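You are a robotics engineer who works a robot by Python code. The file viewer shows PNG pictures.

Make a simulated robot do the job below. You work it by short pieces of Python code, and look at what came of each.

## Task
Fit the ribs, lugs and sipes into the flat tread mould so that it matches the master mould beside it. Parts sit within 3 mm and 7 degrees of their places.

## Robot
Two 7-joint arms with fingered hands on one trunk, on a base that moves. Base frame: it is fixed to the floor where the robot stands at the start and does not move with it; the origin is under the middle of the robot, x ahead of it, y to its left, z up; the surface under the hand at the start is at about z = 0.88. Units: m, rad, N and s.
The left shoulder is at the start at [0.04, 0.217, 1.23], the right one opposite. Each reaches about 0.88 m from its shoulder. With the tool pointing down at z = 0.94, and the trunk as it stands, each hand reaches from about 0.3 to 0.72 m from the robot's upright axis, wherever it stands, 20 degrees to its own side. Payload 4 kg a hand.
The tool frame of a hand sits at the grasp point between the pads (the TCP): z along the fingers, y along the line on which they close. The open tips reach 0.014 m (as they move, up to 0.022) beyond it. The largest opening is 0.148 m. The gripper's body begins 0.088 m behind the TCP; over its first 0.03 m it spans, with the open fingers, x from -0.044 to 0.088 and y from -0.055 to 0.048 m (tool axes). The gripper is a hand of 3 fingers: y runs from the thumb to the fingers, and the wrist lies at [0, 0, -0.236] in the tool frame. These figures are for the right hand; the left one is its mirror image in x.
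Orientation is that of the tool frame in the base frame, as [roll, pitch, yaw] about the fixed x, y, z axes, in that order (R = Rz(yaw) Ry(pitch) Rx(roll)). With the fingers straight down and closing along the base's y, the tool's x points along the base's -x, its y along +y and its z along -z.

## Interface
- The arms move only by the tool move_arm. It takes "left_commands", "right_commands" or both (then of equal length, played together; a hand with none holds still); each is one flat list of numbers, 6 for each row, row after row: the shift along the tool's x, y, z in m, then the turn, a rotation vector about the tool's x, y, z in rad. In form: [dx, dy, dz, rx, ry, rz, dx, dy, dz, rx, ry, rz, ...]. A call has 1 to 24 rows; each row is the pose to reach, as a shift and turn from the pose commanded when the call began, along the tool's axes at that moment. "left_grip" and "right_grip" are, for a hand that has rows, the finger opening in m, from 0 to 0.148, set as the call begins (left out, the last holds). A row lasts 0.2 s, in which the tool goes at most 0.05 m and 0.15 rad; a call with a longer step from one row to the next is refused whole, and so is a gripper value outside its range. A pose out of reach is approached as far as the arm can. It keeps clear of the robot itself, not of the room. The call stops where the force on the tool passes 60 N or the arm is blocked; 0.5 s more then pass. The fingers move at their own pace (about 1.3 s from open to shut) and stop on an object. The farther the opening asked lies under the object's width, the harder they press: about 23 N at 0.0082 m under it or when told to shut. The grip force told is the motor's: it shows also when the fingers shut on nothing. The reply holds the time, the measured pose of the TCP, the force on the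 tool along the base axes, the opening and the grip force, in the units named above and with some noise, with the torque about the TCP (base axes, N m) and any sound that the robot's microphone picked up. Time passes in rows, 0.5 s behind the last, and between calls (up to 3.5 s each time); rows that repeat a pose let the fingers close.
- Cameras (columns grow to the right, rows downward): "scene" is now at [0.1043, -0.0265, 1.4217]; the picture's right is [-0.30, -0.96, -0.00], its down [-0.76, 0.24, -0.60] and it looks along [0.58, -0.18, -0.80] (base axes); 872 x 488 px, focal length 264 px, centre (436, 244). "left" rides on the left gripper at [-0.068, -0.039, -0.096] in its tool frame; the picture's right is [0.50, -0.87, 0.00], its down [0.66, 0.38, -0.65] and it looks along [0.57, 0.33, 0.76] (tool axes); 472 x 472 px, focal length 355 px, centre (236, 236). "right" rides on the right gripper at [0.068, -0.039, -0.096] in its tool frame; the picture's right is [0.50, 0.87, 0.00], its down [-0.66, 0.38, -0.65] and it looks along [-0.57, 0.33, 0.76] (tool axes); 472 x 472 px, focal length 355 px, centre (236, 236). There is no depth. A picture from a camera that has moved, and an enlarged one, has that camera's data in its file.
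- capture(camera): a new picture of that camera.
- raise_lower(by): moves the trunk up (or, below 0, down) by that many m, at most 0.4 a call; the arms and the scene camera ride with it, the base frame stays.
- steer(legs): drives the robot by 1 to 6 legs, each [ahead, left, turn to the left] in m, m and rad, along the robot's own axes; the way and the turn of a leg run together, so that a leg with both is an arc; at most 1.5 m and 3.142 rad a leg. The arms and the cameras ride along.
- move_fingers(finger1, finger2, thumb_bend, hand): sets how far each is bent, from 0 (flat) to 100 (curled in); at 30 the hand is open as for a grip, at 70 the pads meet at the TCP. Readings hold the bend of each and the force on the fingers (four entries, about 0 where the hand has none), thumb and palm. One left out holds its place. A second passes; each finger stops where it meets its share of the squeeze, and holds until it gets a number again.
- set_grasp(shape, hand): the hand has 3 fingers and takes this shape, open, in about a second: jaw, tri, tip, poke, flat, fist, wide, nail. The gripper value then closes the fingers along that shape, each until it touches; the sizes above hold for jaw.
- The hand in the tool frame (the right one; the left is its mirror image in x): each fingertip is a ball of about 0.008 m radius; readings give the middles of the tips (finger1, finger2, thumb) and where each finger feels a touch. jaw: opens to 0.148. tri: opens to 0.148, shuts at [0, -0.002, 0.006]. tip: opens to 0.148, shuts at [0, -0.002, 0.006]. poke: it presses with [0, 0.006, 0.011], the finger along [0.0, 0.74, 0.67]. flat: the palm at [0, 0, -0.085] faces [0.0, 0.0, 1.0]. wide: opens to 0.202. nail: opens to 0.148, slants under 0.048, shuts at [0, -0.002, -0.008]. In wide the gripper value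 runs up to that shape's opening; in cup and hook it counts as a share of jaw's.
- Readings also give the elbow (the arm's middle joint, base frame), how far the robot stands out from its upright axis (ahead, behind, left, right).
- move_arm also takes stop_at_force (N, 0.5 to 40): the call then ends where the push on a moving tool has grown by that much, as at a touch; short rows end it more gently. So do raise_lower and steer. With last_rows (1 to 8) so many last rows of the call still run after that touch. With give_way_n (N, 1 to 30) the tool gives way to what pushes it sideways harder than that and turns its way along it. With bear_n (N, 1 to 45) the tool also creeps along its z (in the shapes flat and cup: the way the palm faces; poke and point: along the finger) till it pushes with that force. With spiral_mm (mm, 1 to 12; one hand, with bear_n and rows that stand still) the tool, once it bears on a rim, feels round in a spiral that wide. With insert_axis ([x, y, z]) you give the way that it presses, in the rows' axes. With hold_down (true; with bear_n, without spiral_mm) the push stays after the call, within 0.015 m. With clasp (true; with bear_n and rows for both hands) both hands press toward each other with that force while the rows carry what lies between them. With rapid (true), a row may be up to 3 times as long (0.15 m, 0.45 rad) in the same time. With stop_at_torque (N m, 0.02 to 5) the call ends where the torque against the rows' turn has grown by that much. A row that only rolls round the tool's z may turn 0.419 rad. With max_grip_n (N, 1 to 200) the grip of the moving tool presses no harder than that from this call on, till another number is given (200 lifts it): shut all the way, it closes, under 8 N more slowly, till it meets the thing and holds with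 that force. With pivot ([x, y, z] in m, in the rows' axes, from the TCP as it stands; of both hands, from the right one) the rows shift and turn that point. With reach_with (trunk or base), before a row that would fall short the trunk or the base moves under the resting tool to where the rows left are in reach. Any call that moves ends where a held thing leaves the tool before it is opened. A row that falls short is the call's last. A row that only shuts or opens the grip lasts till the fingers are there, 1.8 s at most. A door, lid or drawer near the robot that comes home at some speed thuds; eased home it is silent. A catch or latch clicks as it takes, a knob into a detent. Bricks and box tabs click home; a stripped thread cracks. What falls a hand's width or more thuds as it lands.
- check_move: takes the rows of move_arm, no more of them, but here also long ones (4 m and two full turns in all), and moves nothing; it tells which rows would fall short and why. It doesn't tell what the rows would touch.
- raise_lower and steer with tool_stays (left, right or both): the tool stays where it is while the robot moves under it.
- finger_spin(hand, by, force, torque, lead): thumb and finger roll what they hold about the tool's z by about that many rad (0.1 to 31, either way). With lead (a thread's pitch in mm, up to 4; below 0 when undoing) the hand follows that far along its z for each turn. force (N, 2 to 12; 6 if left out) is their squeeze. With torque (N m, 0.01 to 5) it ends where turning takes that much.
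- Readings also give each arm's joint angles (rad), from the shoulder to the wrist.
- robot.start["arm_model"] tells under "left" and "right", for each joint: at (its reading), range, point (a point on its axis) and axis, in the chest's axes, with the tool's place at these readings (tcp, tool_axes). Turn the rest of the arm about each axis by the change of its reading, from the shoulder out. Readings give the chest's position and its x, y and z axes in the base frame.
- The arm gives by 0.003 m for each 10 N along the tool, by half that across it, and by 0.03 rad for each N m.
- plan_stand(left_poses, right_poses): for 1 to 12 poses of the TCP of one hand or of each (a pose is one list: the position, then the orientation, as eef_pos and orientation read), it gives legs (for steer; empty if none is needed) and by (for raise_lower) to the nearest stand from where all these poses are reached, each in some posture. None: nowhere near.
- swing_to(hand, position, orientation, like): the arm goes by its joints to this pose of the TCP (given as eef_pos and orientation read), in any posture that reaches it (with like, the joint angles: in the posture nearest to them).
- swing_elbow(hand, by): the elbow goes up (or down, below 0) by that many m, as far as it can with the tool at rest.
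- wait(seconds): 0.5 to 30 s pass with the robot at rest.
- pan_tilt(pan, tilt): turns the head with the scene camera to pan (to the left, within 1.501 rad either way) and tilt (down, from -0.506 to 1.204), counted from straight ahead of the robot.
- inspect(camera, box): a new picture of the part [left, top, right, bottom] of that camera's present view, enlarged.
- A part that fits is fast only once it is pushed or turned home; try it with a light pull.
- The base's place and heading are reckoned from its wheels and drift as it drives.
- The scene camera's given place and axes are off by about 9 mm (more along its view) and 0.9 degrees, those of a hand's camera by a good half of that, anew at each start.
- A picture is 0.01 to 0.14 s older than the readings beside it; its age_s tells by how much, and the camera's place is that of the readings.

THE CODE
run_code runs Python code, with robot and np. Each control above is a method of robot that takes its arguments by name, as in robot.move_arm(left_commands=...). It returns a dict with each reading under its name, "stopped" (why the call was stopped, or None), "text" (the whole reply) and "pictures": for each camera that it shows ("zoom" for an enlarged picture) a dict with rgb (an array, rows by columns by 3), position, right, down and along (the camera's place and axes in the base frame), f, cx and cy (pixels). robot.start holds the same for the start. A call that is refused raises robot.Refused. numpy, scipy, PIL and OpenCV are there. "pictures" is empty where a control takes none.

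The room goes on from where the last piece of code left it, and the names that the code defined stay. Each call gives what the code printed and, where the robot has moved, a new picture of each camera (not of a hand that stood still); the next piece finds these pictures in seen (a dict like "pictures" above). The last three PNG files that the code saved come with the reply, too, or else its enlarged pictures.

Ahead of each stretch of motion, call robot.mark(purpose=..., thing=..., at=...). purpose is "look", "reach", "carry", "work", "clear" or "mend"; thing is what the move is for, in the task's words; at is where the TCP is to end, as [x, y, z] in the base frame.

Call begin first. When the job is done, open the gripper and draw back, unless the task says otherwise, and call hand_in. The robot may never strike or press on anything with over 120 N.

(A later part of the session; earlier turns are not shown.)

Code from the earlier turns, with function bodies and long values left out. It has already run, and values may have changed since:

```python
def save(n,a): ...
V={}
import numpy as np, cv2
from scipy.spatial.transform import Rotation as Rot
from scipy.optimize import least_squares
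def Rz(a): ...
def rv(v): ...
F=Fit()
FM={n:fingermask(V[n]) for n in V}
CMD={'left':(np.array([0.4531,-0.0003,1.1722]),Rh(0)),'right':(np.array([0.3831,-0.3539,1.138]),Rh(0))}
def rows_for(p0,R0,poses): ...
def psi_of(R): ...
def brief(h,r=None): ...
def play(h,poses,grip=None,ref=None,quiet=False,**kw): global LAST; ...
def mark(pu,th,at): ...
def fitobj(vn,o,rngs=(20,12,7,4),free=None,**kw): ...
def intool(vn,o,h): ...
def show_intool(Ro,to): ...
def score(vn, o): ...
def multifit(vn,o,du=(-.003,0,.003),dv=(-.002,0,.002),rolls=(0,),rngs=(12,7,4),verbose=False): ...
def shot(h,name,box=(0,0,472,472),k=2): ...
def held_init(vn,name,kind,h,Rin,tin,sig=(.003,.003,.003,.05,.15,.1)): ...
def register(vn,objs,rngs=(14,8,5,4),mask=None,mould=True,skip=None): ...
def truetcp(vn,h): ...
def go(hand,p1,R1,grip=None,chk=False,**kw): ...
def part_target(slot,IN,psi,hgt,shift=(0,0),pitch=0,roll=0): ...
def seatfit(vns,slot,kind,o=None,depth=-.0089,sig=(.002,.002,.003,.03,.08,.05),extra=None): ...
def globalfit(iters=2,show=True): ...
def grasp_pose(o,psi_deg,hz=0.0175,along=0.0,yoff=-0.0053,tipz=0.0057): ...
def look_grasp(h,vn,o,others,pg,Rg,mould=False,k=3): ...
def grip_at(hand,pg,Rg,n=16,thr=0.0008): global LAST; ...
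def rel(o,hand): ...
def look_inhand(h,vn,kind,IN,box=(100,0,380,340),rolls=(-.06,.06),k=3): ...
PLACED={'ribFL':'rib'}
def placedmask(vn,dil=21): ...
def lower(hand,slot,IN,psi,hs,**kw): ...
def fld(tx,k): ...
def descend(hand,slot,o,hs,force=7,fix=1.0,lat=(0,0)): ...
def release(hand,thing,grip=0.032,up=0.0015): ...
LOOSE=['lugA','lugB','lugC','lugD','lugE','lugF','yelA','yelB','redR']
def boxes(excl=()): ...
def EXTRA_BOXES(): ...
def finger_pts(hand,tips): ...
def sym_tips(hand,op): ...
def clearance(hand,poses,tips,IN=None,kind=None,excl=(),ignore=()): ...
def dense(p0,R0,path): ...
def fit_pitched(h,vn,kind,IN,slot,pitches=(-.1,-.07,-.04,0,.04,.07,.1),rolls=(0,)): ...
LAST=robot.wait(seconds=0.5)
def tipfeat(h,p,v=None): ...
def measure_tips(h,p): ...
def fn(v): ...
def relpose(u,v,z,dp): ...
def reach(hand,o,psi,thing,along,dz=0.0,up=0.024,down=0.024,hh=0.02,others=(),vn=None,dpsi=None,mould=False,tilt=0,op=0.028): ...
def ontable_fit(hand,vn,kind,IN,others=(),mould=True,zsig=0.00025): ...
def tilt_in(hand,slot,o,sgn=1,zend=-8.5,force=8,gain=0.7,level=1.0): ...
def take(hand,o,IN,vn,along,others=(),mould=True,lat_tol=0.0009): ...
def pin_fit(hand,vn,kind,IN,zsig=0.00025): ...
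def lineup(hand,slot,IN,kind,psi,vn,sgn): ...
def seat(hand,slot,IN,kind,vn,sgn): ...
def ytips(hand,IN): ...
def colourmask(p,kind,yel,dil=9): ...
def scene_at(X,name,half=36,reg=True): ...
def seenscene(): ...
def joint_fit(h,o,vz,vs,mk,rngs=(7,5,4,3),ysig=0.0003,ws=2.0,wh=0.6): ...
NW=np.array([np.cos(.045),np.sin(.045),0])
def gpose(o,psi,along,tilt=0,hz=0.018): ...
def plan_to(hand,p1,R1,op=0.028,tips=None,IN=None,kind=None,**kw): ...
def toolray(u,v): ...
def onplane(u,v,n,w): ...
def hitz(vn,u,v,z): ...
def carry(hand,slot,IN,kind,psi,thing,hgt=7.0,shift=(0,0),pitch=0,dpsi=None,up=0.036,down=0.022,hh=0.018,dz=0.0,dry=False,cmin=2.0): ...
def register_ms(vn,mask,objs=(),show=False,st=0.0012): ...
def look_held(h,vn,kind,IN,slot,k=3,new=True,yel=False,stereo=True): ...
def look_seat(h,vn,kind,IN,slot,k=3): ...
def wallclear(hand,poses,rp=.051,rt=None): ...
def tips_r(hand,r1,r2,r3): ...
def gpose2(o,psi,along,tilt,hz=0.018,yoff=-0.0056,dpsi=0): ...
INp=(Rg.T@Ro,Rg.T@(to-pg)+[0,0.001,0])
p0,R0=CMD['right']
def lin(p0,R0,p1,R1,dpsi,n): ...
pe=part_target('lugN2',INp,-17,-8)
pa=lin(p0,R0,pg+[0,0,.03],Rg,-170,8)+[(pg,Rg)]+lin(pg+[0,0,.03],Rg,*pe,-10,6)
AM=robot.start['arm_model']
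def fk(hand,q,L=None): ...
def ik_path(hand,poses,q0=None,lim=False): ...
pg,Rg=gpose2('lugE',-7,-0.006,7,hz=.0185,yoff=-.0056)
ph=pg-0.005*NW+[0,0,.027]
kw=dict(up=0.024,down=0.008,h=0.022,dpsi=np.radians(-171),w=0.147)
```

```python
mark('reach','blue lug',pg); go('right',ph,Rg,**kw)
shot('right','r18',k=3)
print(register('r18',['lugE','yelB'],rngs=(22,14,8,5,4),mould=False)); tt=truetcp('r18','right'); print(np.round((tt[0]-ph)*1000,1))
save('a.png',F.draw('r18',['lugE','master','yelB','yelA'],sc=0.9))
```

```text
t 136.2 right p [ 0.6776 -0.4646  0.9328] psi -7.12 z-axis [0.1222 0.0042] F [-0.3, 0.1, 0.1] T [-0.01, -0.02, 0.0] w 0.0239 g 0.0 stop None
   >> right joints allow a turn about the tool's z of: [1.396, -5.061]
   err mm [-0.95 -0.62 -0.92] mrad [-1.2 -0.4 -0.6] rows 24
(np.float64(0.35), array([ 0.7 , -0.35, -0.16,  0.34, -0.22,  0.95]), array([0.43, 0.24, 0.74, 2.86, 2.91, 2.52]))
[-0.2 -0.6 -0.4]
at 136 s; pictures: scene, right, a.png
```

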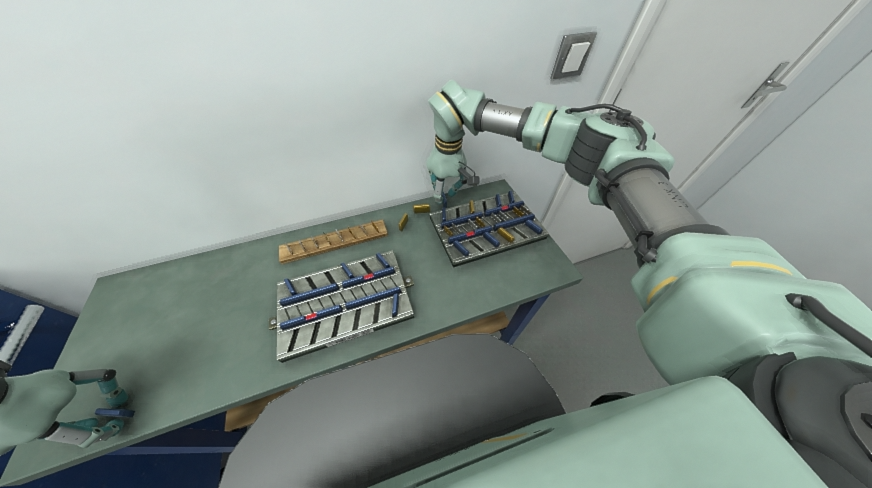

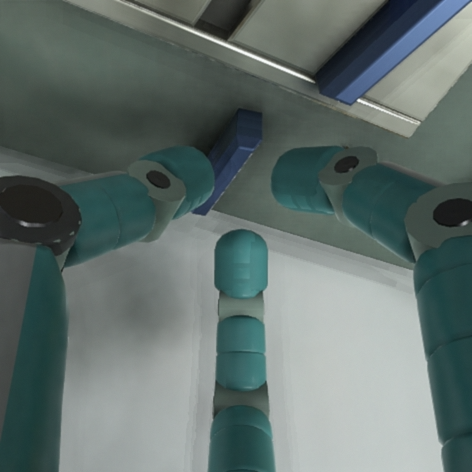

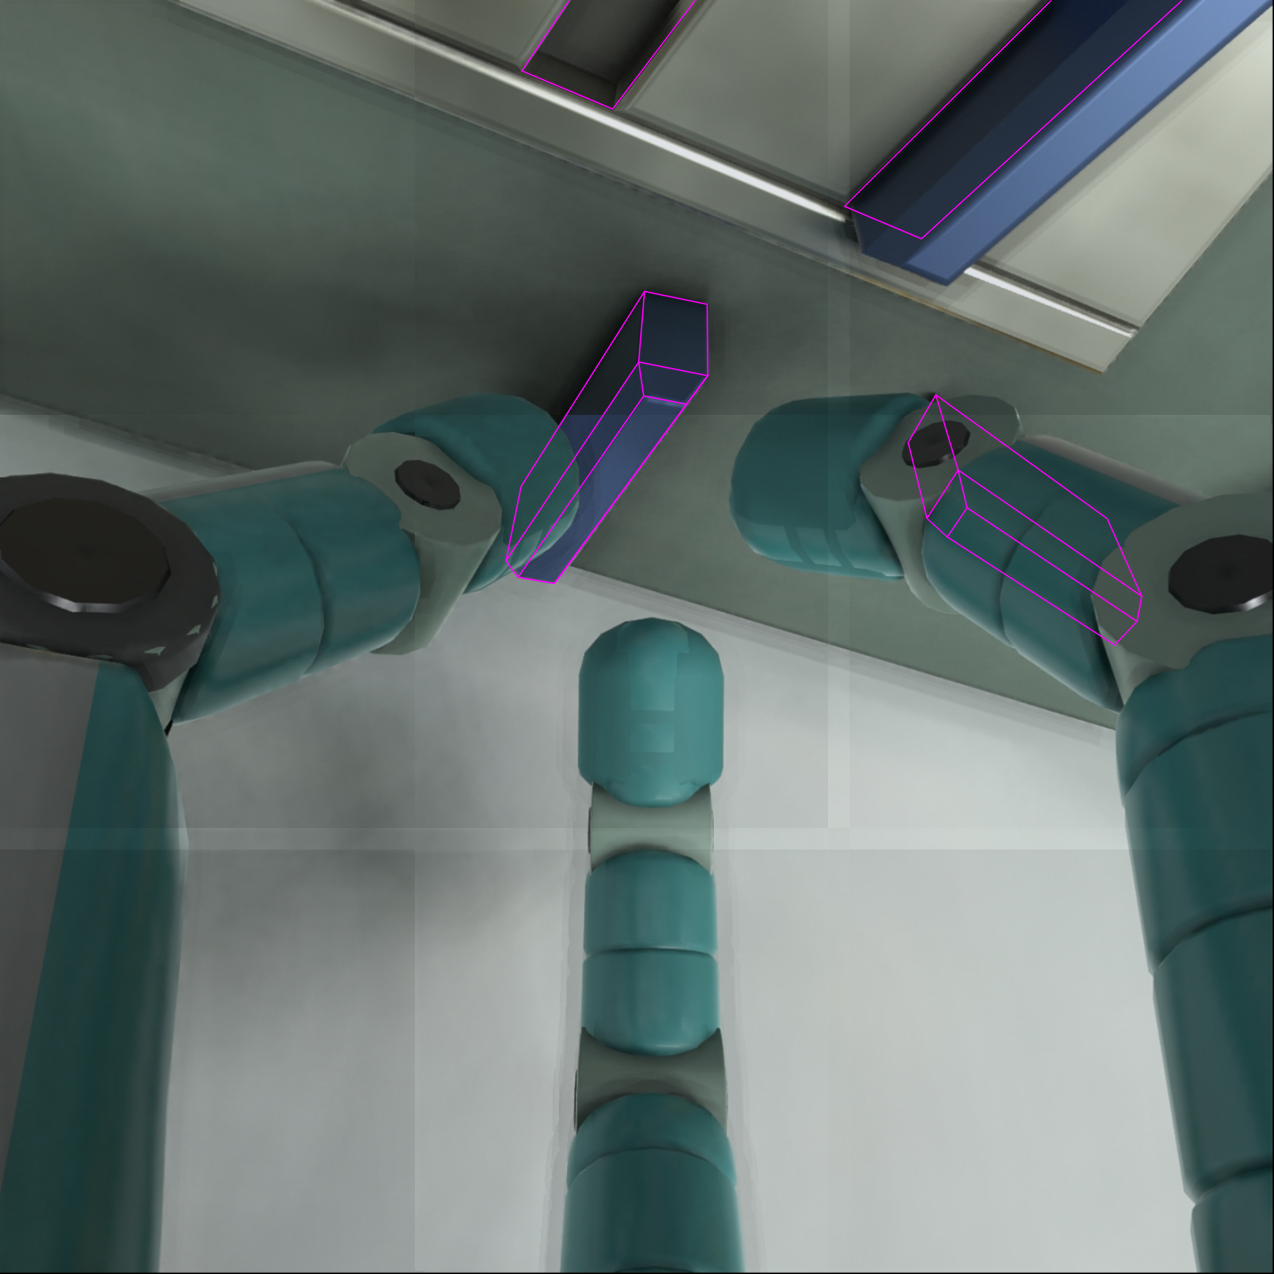

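```python
CMD['right']=tt
poses=[(pg+[0,0,.022]-0.002*NW,Rg),(pg+[0,0,.015],Rg),(pg+[0,0,.007],Rg),(pg,Rg)]
print(clearance('right',dense(*CMD['right'],poses),sym_tips('right',.024)))
play('right',poses,ref=CMD['right'],stop_at_force=4); CMD['right']=poses[-1]
IN=look_grasp('right','r19','lugE',[],pg,Rg)
save('a.png',F.draw('r19',['lugE','master'],[200,0,1300,900],sc=0.8))
```

```text
[(('fingers', 'lugE'), 1.9, 11), (('fingers', 'master'), 2.6, 15), (('fingers', 'masterparts'), 4.0, 12), (('fingers', 'yelB'), 14.4, 15)]
t 138.5 right p [ 0.6838 -0.465   0.907 ] psi -7.06 z-axis [0.1242 0.0041] F [-0.1, 0.0, -0.1] T [0.02, -0.01, 0.02] w 0.0239 g 0.0 stop None
   >> right joints allow a turn about the tool's z of: [1.396, -5.061]
   err mm [ 0.25 -1.24  0.28] mrad [-1.5 -2.4  0.4] rows 4
reg (np.float64(0.92), array([-0.18,  0.4 , -0.49,  0.62, -0.62,  1.19])) score 0.75
   in tool: bottom centre mm [-3.42 -5.44 25.43] turn mrad (x,y,z) [ 20.4 122.2   0.8]
   off target mm [-0.27 -0.54 -0.64]
at 139 s; pictures: scene, right, a.png
```

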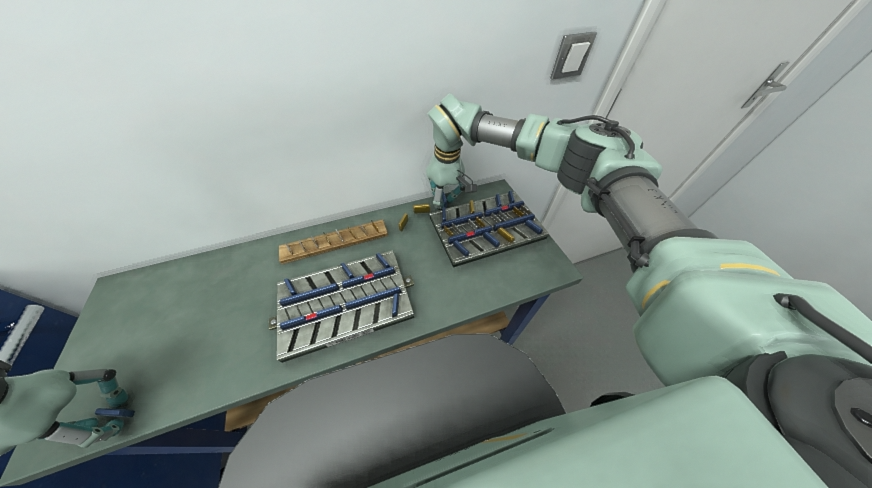

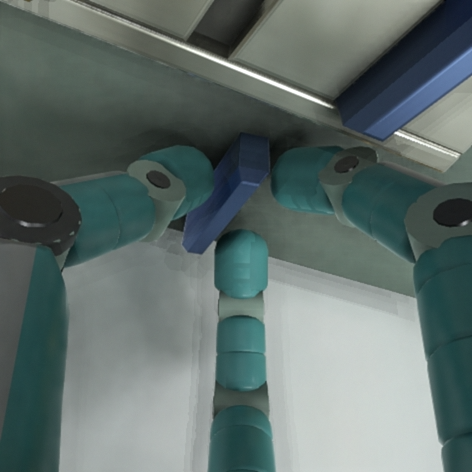

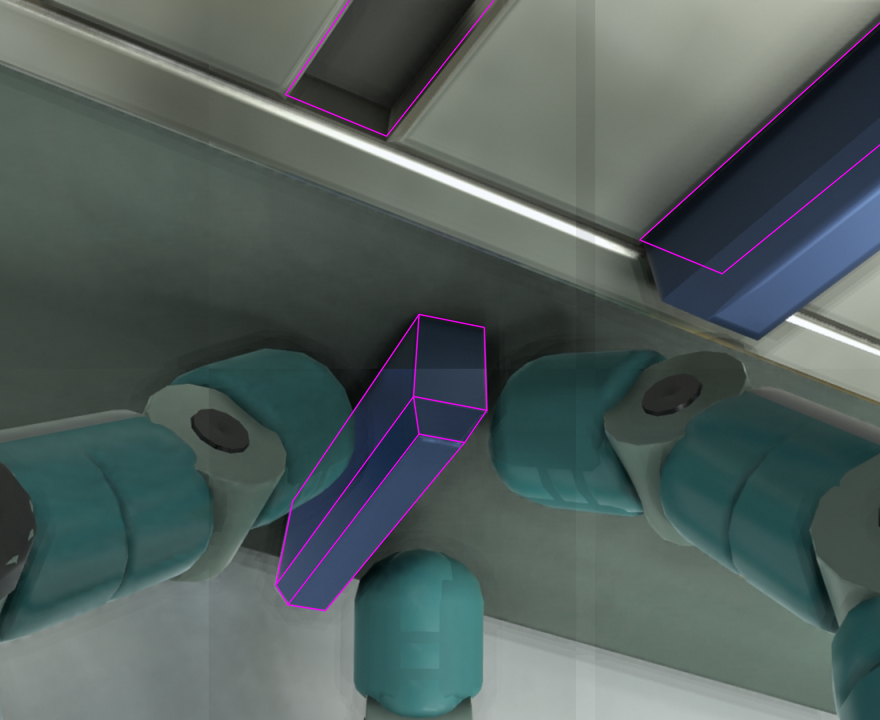

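```python
def grip_move(hand,p1,R1,n=16):
    global LAST
    LAST=robot.move_arm(**{hand+'_commands':rows_for(*CMD[hand],[(p1,R1)]*2),hand+'_grip':0.0},max_grip_n=n); CMD[hand]=(p1,R1); brief(hand); print('   tips',LAST[hand+'_fingertips'],LAST[hand+'_finger forces'],LAST.get(hand+'_touch'))
p0,R0=CMD['right']; sh=np.array([0,-0.0004,0.001]); grip_move('right',p0+R0@sh,R0); LOOSE.remove('lugE')
def pin_fit(hand,vn,kind,IN,zsig=0.00025):
    o='h_'+vn; vz=vn+'z'; shot(hand,vz,box=(150,80,325,300),k=4)
    held_init(vz,o,kind,hand,*IN); x=F.v['o.'+o].copy(); x[5]=0
    for it in range(2):
        x[2]=F.v['G.zt'][0]+0.0045*abs(x[4])+0.02*abs(x[5]); m=x.copy(); m[5]=0; F.add('o.'+o,x,[.003,.003,zsig,.05,.15,.02],mean=m)
        r=multifit(vz,o,du=(-.0015,0,.0015),dv=(-.001,0,.001),rolls=(-.05,0,.05)) if it==0 else fitobj(vz,o,(4,3)); x=F.v['o.'+o].copy()
    IN2=intool(vz,o,hand); print('part',r,'score',round(score(vz,o),2),'centre plane picture, tips',ytips(hand,IN2)); show_intool(*IN2); CMD[hand]=truetcp(vn,hand); save('a.png',F.draw(vz,[o],sc=0.8)); return IN2
shot('right','r20',k=3); held_init('r20','h_r20','lug-','right',IN[0],IN[1]-sh)
pid='n.'+V['r20']['pid']; F.v[pid][:]=F.v['n.'+V['r19']['pid']]
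IN=pin_fit('right','r20','lug-',(IN[0],IN[1]-sh),zsig=0.0006)
```

```text
t 139.5 right p [ 0.6822 -0.4649  0.9045] psi -7.06 z-axis [0.1222 0.0043] F [-0.3, -0.3, 0.4] T [-0.01, -0.02, -0.01] w 0.0147 g 15.9 stop None
   tips [[0.0068, 0.0073, 0.0036], [-0.0072, 0.0054, 0.0027], [0.0007, -0.0142, 0.0051]] [5.5, 5.9, 0.1, 0.0, 9.3, 0.1] [[0.0055, 0.0014, 0.0032], [-0.0045, 0.0012, 0.0042], [0.0004, -0.0094, 0.0044]]
part (47, np.float64(0.25)) score 0.73 centre plane picture, tips (np.float64(-3.96), np.float64(-3.93))
   in tool: bottom centre mm [-3.63 -3.79 23.74] turn mrad (x,y,z) [ -8.4 132.3   3.4]
at 139 s; pictures: scene, right, a.png
```

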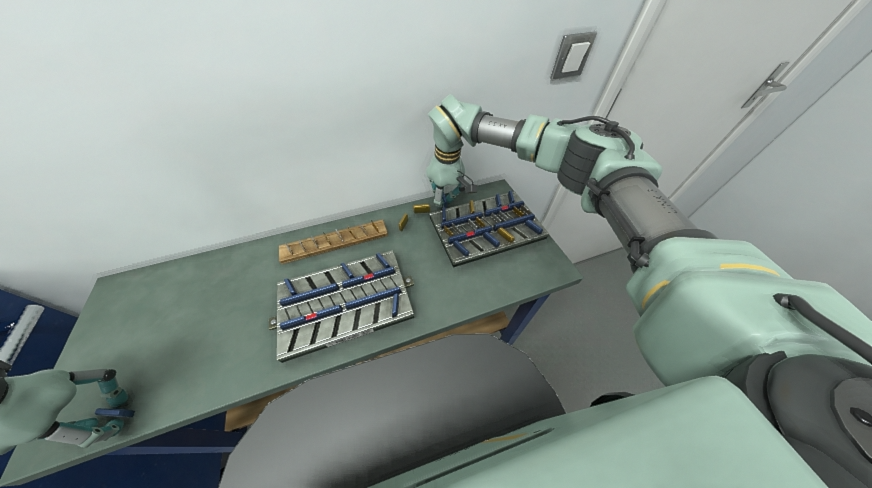

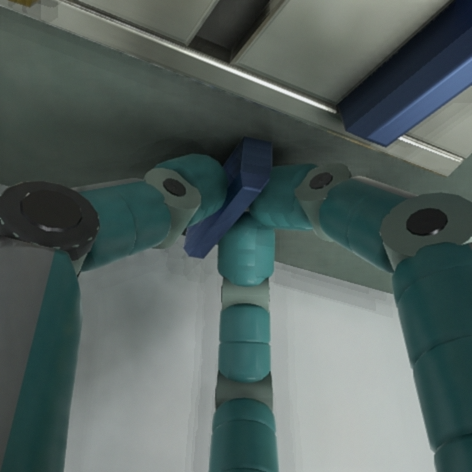

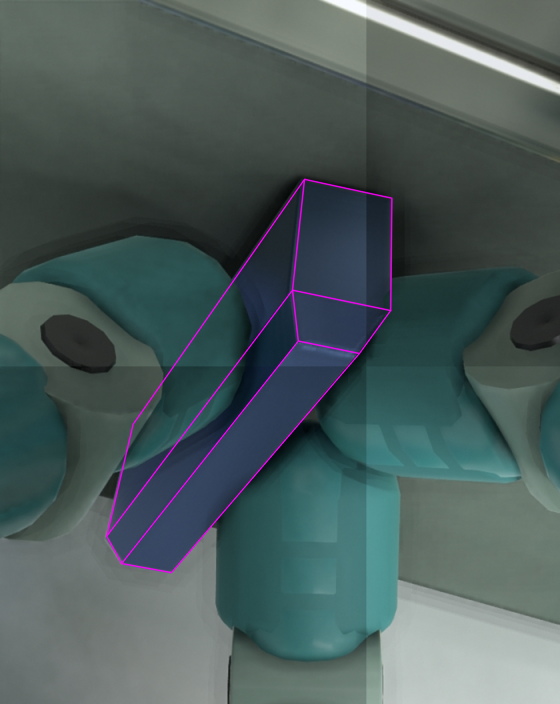

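```python
carry('right','lugN2',IN,'lug-',-17,'blue lug',hgt=7,shift=(-1.5,0),pitch=-0.06,up=0.044,down=0.018,hh=0.012)
print(LAST['right_joint angles'],LAST['right_elbow'],LAST['right_fingertips'])
IN=look_held('right','r21a','lug-',IN,'lugN2')
```

```text
16 [(('part', 'ribNL'), 4.4, 60), (('part', 'plate'), 5.6, 61), (('part', 'masterparts'), 12.7, 10), (('fingers', 'masterparts'), 12.8, 0)] wall (5.3, 'f2', 0, 64)
t 143.3 right p [ 0.3933 -0.1045  0.9349] psi -16.56 z-axis [ 0.178  -0.0606] F [0.0, 0.7, -1.3] T [0.02, -0.03, -0.04] w 0.0129 g 15.8 stop None
   >> right joints allow a turn about the tool's z of: [0.0, -6.283]
   err mm [-0.04  1.53  1.69] mrad [2.2 2.8 0.4] rows 16
[1.346, -0.225, -1.574, 1.759, -2.721, 2.229, 3.018] [0.4293, -0.3632, 1.1536] [[0.007, 0.0055, 0.0029], [-0.0063, 0.0048, 0.0036], [0.0003, -0.0151, 0.0064]]
   as before in hand [-0.39  1.56  9.94] [  1.4 -55.9  -0.2]
   hand only [-1.03 -0.28  9.59] [-26.2 -24.7   7.2]
   scene pts (22, 0.58, 0.78) scene reg (70, 0.44, 0.74)
reg (100, 0.47, 0.64) [ 1.07  0.01 -0.07 -0.2   1.25 -0.18] part 0.14 (0.74, (76, np.float64(0.3))) y (np.float64(-5.14), np.float64(-4.98))
   in tool: bottom centre mm [-3.44 -5.56 24.53] turn mrad (x,y,z) [ 20.6 141.6  -4.9]
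   part in slot frame mm, mrad [-0.42 -0.21  9.15] [-28.2 -46.6   5.3]
   true - cmd mm [1.6  1.12 2.98] mrad [ 2.6  3.6 -0.1]
at 143 s; pictures: scene, right, a.png
```

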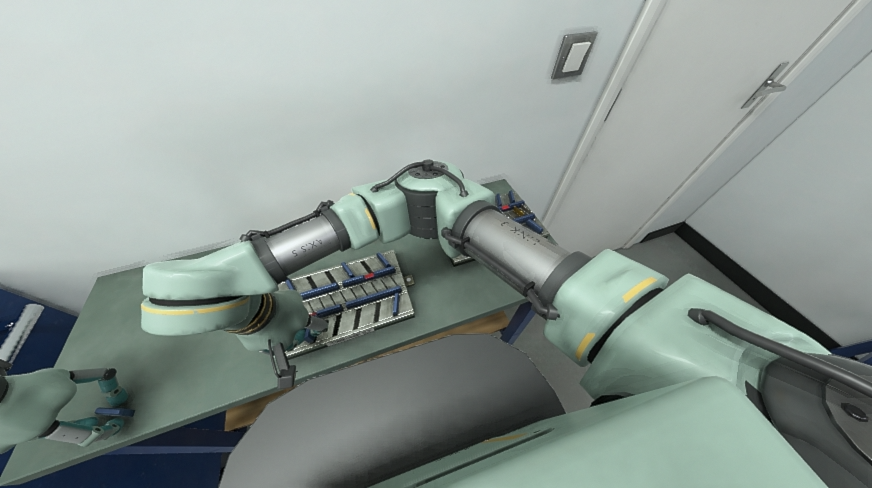

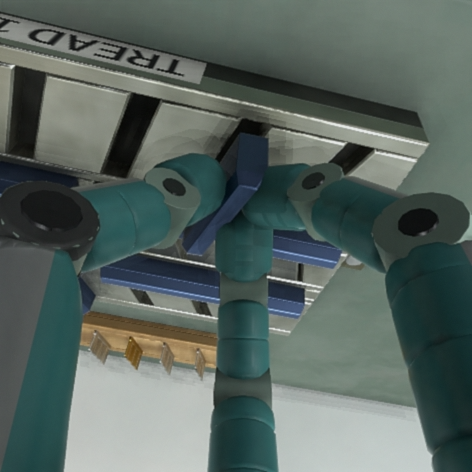

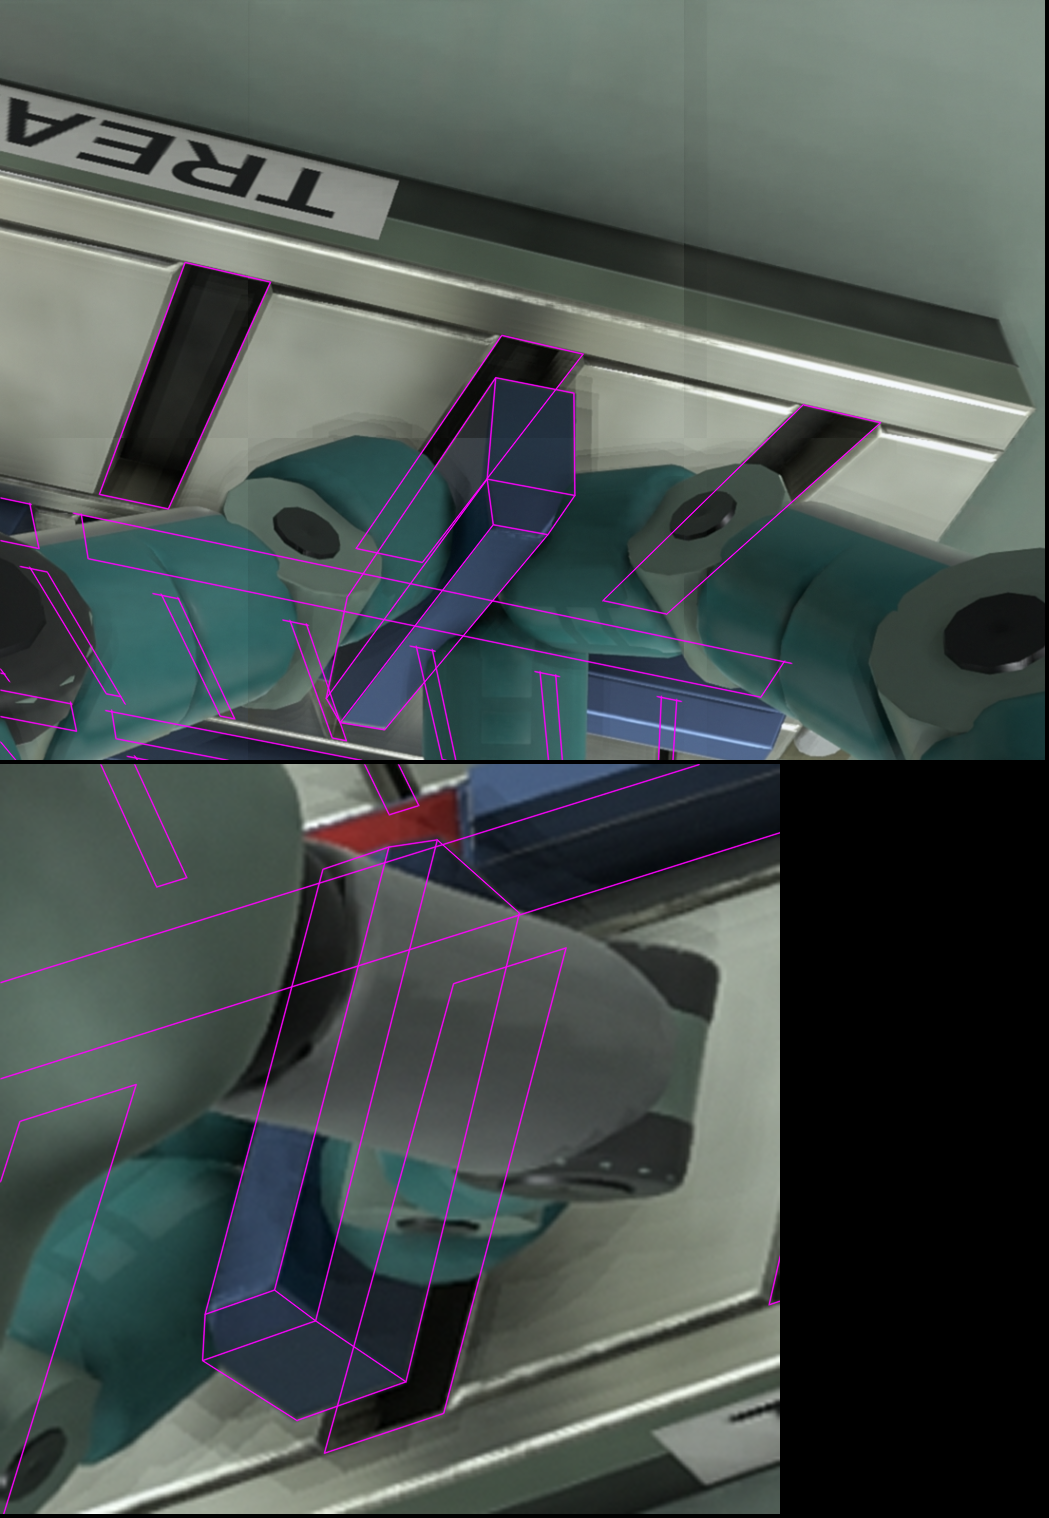

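```python
lower('right','lugN2',IN,-17,[(6,(0.4,0),-0.055),(3.0,(0.9,0),-0.055)])
print(LAST['right_joint angles'])
IN=look_held('right','r21b','lug-',IN,'lugN2')
```

```text
t 144.1 right p [ 0.3959 -0.1056  0.9304] psi -17.14 z-axis [ 0.192  -0.0415] F [0.3, 0.4, -0.4] T [0.01, 0.01, -0.01] w 0.0137 g 15.8 stop None
   >> right joints allow a turn about the tool's z of: [0.0, -6.283]
   err mm [-0.02  0.04  0.27] mrad [-3.7  0.7 -5.1] rows 2
[1.326, -0.211, -1.578, 1.78, -2.752, 2.218, 3.037]
   as before in hand [1.16 0.35 3.67] [ -4.3 -55.1  -4. ]
   hand only [0.85 0.25 3.88] [-14.9 -45.2  -5.6]
   scene pts (18, 0.48, 0.86) scene reg (72, 0.47, 0.75)
reg (79, 0.44, 0.59) [ 0.76  0.33 -0.26  0.08  0.07  0.51] part 0.67 (0.746, (75, np.float64(0.39))) y (np.float64(-4.98), np.float64(-4.98))
   in tool: bottom centre mm [-3.38 -5.67 24.48] turn mrad (x,y,z) [ 33.1 145.   -5. ]
   part in slot frame mm, mrad [1.09 0.24 3.7 ] [-16.7 -51.7  -5.1]
   true - cmd mm [0.41 0.38 0.65] mrad [-4.   1.1 -4.1]
at 144 s; pictures: scene, right, a.png
```

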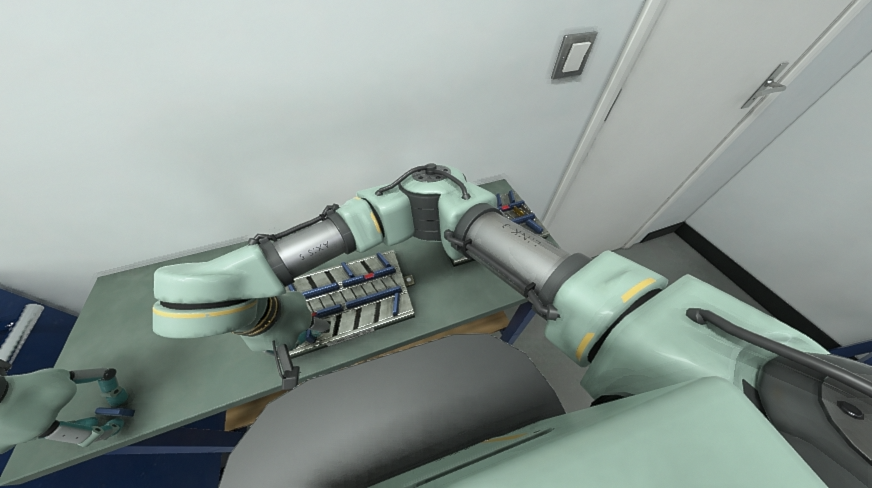

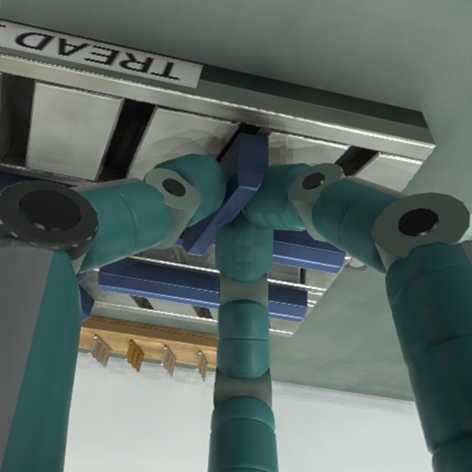

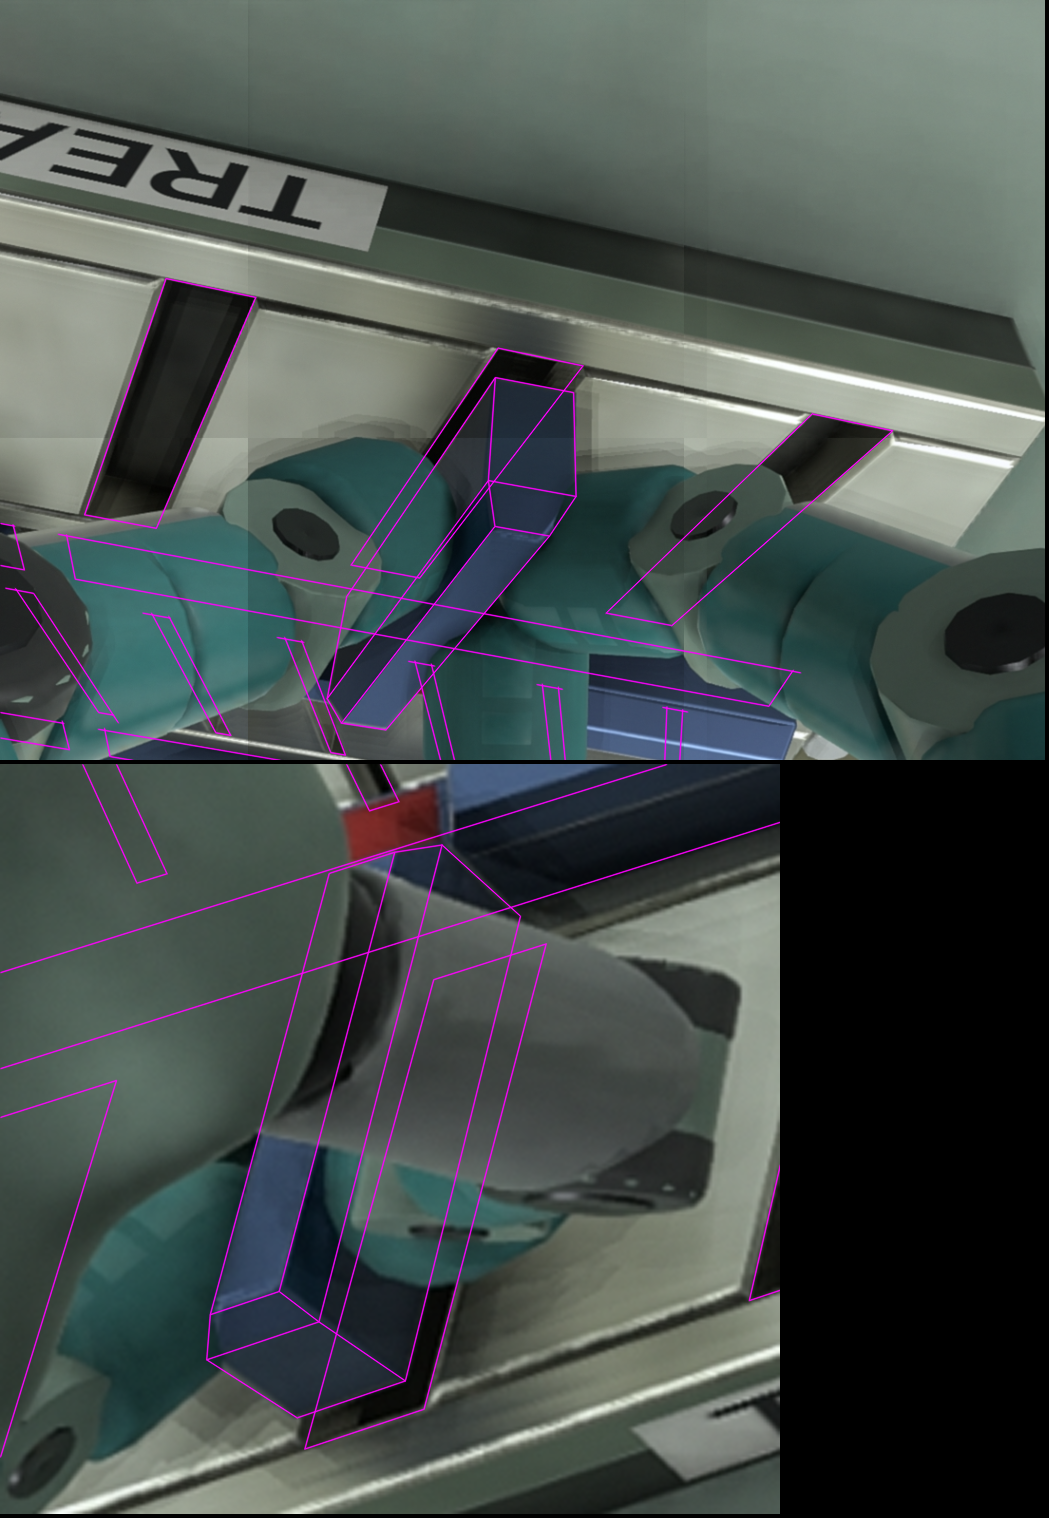

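```python
for z in(-8,-7,-6):
    pe=part_target('lugN2',IN,-17,z); print(z,[(k[1],v) for k,v,n in clearance('right',[pe],LAST['right_fingertips'])[:2]],[(k[1],v) for k,v,n in clearance('right',[(pe[0]+[0,0,.002],pe[1])],sym_tips('right',.024))[:2]])
tilt_in('right','lugN2','h_r21b',-1,zend=-7.0,gain=0.85)
tt=look_seat('right','r21c','lug-',IN,'lugN2'); save('a.png',F.draw('r21c',['h_r21c','mould'],[400,200,1100,900],0.9))
```

```text
-8 [('plate', 2.1), ('ribNL', 7.4)] [('ribNL', 0.9), ('plate', 2.1)]
-7 [('plate', 3.1), ('ribNL', 8.2)] [('ribNL', 1.5), ('plate', 3.1)]
-6 [('plate', 4.1), ('ribNL', 8.8)] [('ribNL', 2.3), ('plate', 4.1)]
t 146.1 right p [ 0.3962 -0.1058  0.9193] psi -17.07 z-axis [ 0.1525 -0.0227] F [-0.1, -0.6, -1.1] T [0.03, 0.01, -0.02] w 0.0138 g 15.8 stop None
   >> right joints allow a turn about the tool's z of: [0.0, -6.283]
   err mm [-0.09 -0.3  -1.17] mrad [ 4.1 -9.6  0.9] rows 9
   reg (65, 0.54, 0.61) [ 0.3   0.35  0.01  0.23  1.05 -0.83]
   if unmoved in hand [-0.3   0.26 -7.09] [-10.   -6.3  -5.8]
   fitted (34, np.float64(0.43)) [-0.27  0.15 -6.81] [-11.5  -9.1  -8.2]
   true - cmd mm [-0.3   0.2  -0.09] mrad [ 4.7 -7.9 -1. ]
at 146 s; pictures: scene, right, a.png
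```

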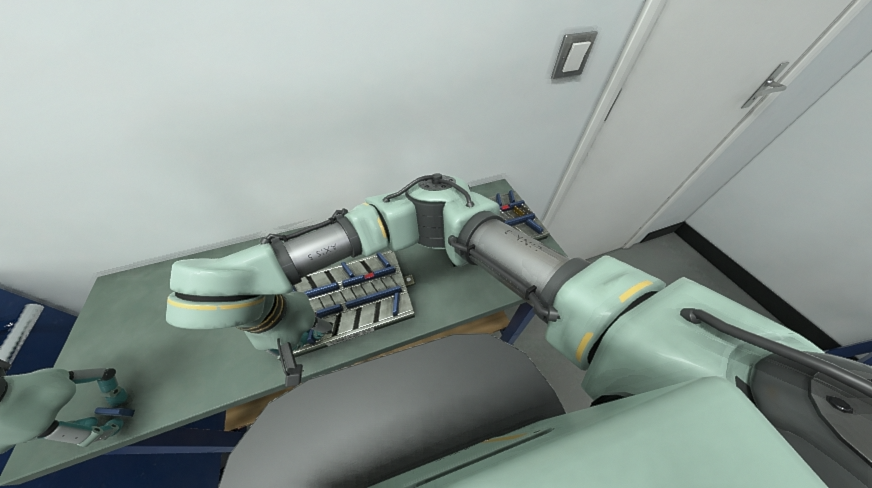

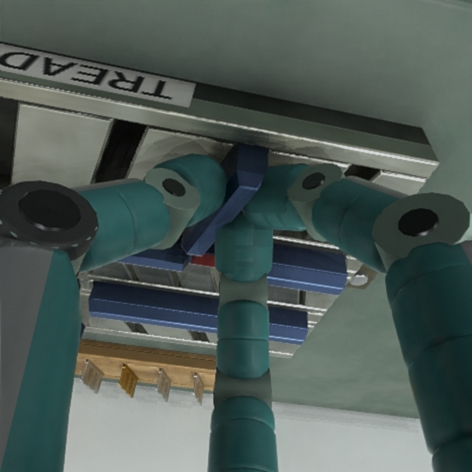

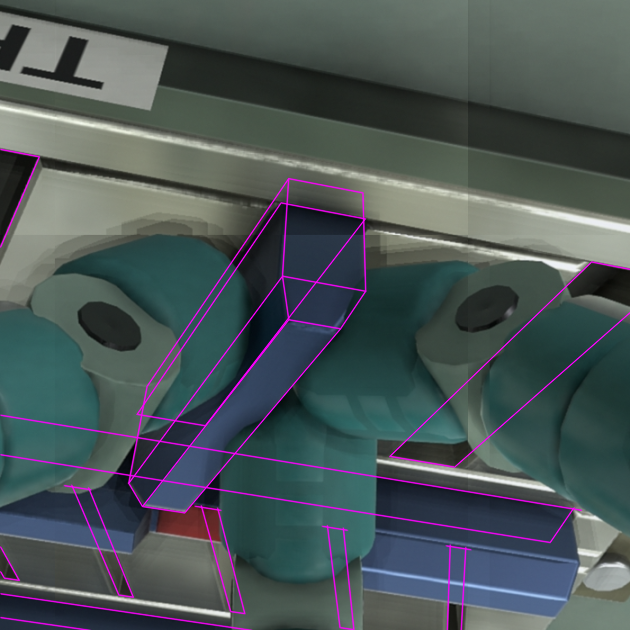

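```python
CMD['right']=tt
release('right','blue lug',grip=0.024,up=0.002)
PLACED['lugN2']='lug-'
shot('right','r21d',k=3); register('r21d',[],rngs=(12,8),mask=FM['r21d']|placedmask('r21d')); print(register_ms('r21d',FM['r21d']|placedmask('r21d')))
print(seatfit(['r21d'],'lugN2','lug-')); CMD['right']=truetcp('r21d','right')
shot('right','r21s',box=(65,335,215,410),k=6)
save('a.png',F.draw('r21d',['in_lugN2','mould'],[400,200,1100,900],0.9)); save('b.png',cv2.resize(V['r21s']['rgb'][::-1,::-1],None,fx=2,fy=2,interpolation=cv2.INTER_CUBIC))
def gpose3(o,psi,along,pitch,hz=0.018,yoff=-0.0054):
    # pitch: turn of the hand about its own y through the grip point (deg); >0 leans the wrist toward tool -x
    pg,Rg=grasp_pose(o,psi,hz=hz,along=along,yoff=yoff); piv=pg+Rg@[0,yoff,0.0057]; R=Rg@rv([0,np.radians(pitch),0]); return piv-R@[0,yoff,0.0057],R
closed=[[.0065,.0055,.0035],[-.0065,.0055,.0035],[0,-.015,.006]]
for al in(.004,.006):
  for pt in(0,3,6):
    pg,Rg=gpose3('yelA',-37,al,pt,hz=.0185); Ro,to=F.pose('yelA'); INp=(Rg.T@Ro,Rg.T@(to-pg)); pe=part_target('lugF3',INp,22,-7)
    print(al,pt,np.round(Rg[:,2],2),wallclear('right',[(pg,Rg)])[:2],[(k[1],v) for k,v,n in clearance('right',[(pg,Rg)],sym_tips('right',.024))[:3]],'|',[(k[1],v) for k,v,n in clearance('right',[pe],closed)[:3]],[(k[1],v) for k,v,n in clearance('right',[(pe[0]+[0,0,.002],pe[1])],sym_tips('right',.024))[:3]])
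```

```text
t 147.1 right p [ 0.3952 -0.1062  0.921 ] psi -17.28 z-axis [ 0.1424 -0.0221] F [-0.1, -0.1, -0.9] T [0.02, 0.03, 0.0] w 0.0224 g 0.0 stop None
   >> right joints allow a turn about the tool's z of: [0.0, -6.283]
   tips [[0.0108, 0.0068, 0.0031], [-0.0099, 0.0076, 0.0035], [0.0002, -0.0193, 0.0049]]
((66, 0.45, 0.62), array([ 0.42,  0.99, -0.36,  0.02,  0.46,  0.48]))
(np.float64(0.42), array([-0.62, -0.66, -8.53]), array([-14.2,  -8.2,  -5.5]), array([1.23, 0.38, 0.92]))
0.004 0 [ 0.  0. -1.] (23.9, 'f2') [('rack', -0.8), ('yelA', 2.1), ('yelB', 25.0)] | [('ribFL', 3.1), ('plate', 3.2), ('lugF4', 9.6)] [('ribFL', -3.2), ('plate', 5.2), ('lugF4', 7.5)]
0.004 3 [-0.04  0.03 -1.  ] (16.9, 'wrist') [('rack', 0.7), ('yelA', 2.1), ('yelB', 24.6)] | [('plate', 3.2), ('ribFL', 4.3), ('lugF4', 9.6)] [('ribFL', -2.1), ('plate', 4.6), ('lugF4', 7.5)]
0.004 6 [-0.08  0.06 -0.99] (7.2, 'wrist') [('yelA', 2.1), ('rack', 2.3), ('yelB', 24.2)] | [('plate', 3.2), ('ribFL', 5.5), ('lugF4', 9.6)] [('ribFL', -0.9), ('plate', 3.7), ('lugF4', 7.4)]
0.006 0 [ 0.  0. -1.] (22.3, 'f2') [('rack', 0.2), ('yelA', 2.1), ('yelB', 24.0)] | [('plate', 3.2), ('ribFL', 4.2), ('lugF4', 9.6)] [('ribFL', -1.9), ('plate', 5.2), ('lugF4', 7.5)]
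0.006 3 [-0.04  0.03 -1.  ] (15.4, 'wrist') [('rack', 1.7), ('yelA', 2.1), ('yelB', 23.6)] | [('plate', 3.2), ('ribFL', 5.5), ('lugF4', 9.6)] [('ribFL', -0.7), ('plate', 4.6), ('lugF4', 7.5)]
0.006 6 [-0.08  0.06 -0.99] (5.6, 'wrist') [('yelA', 2.1), ('rack', 3.2), ('yelB', 23.4)] | [('plate', 3.2), ('ribFL', 6.8), ('lugF4', 9.6)] [('ribFL', 0.4), ('plate', 3.7), ('lugF4', 7.4)]
at 147 s; pictures: scene, right, a.png, b.png
```

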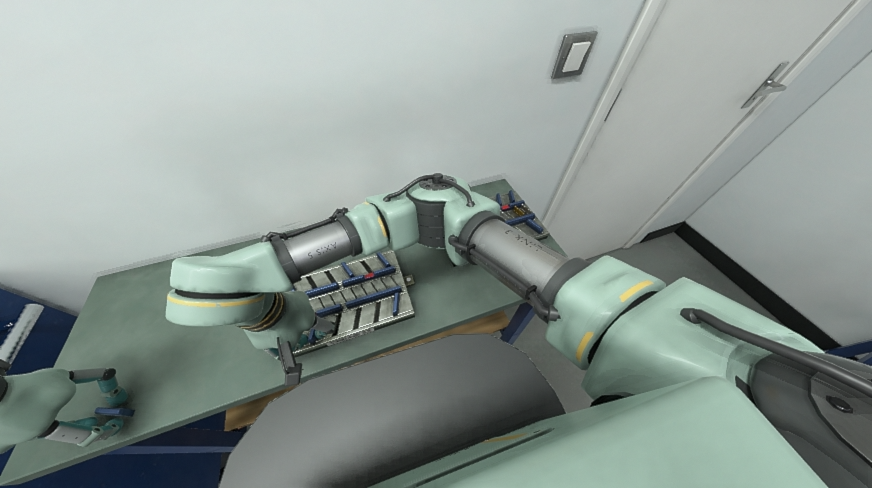

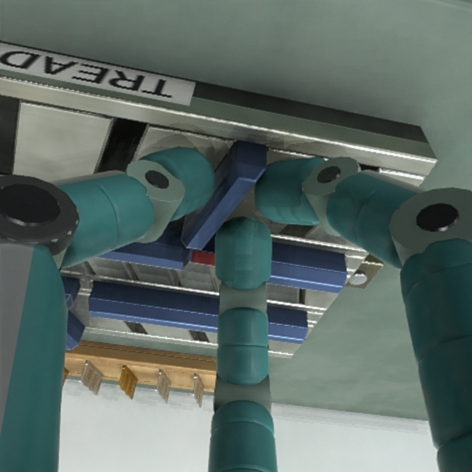

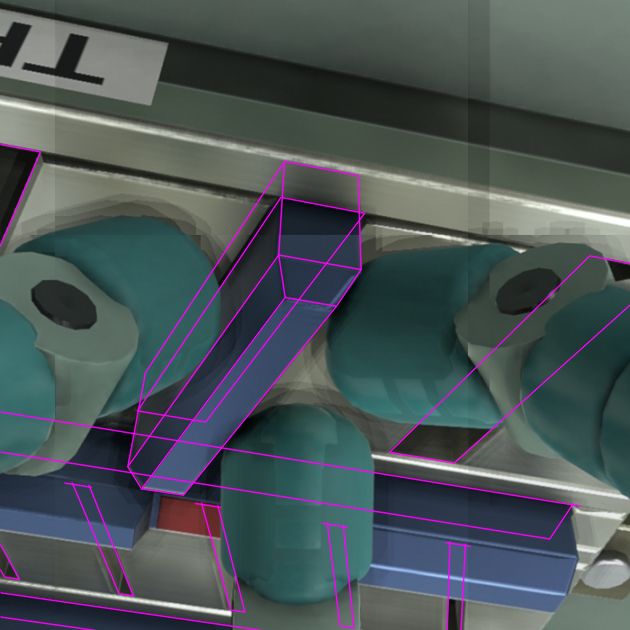

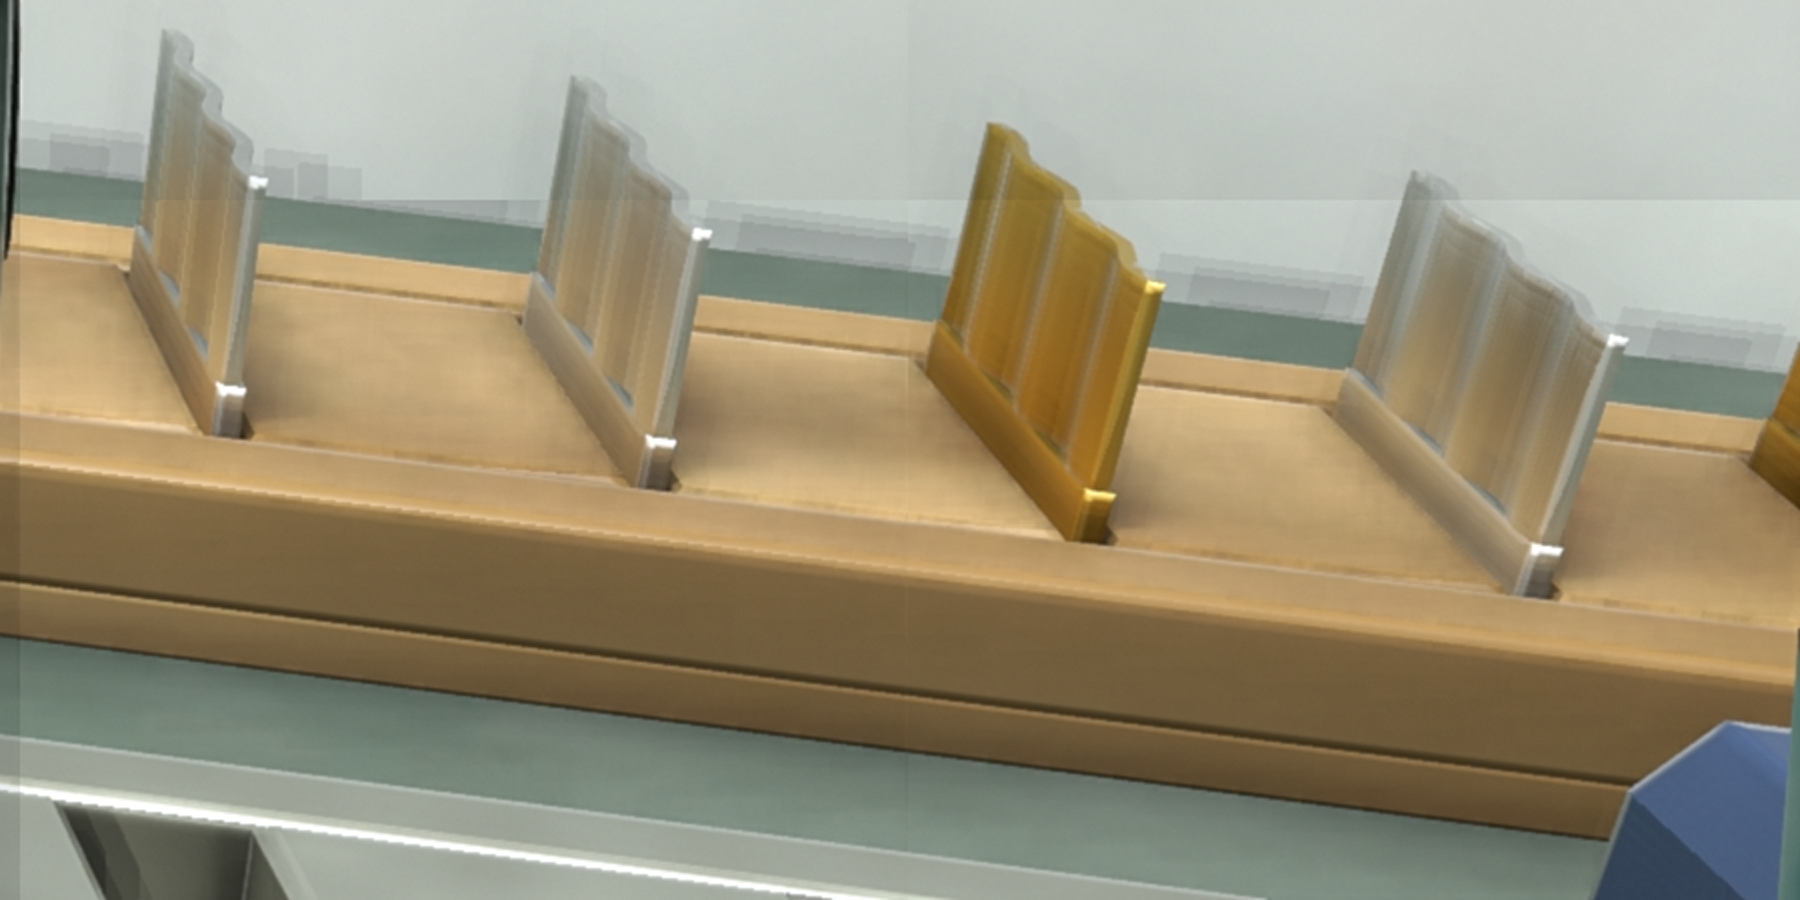

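```python
im=V['s11']['rgb'][120:300,150:480]; save('a.png',cv2.resize(im,None,fx=5.5,fy=5.5,interpolation=cv2.INTER_CUBIC))
print(V['r21s']['rgb'].shape,V['r21s']['cx'],V['r21s']['f'])
```

```text
(450, 900, 3) 1026.0 2130.6000000000004
at 147 s; pictures: a.png
```

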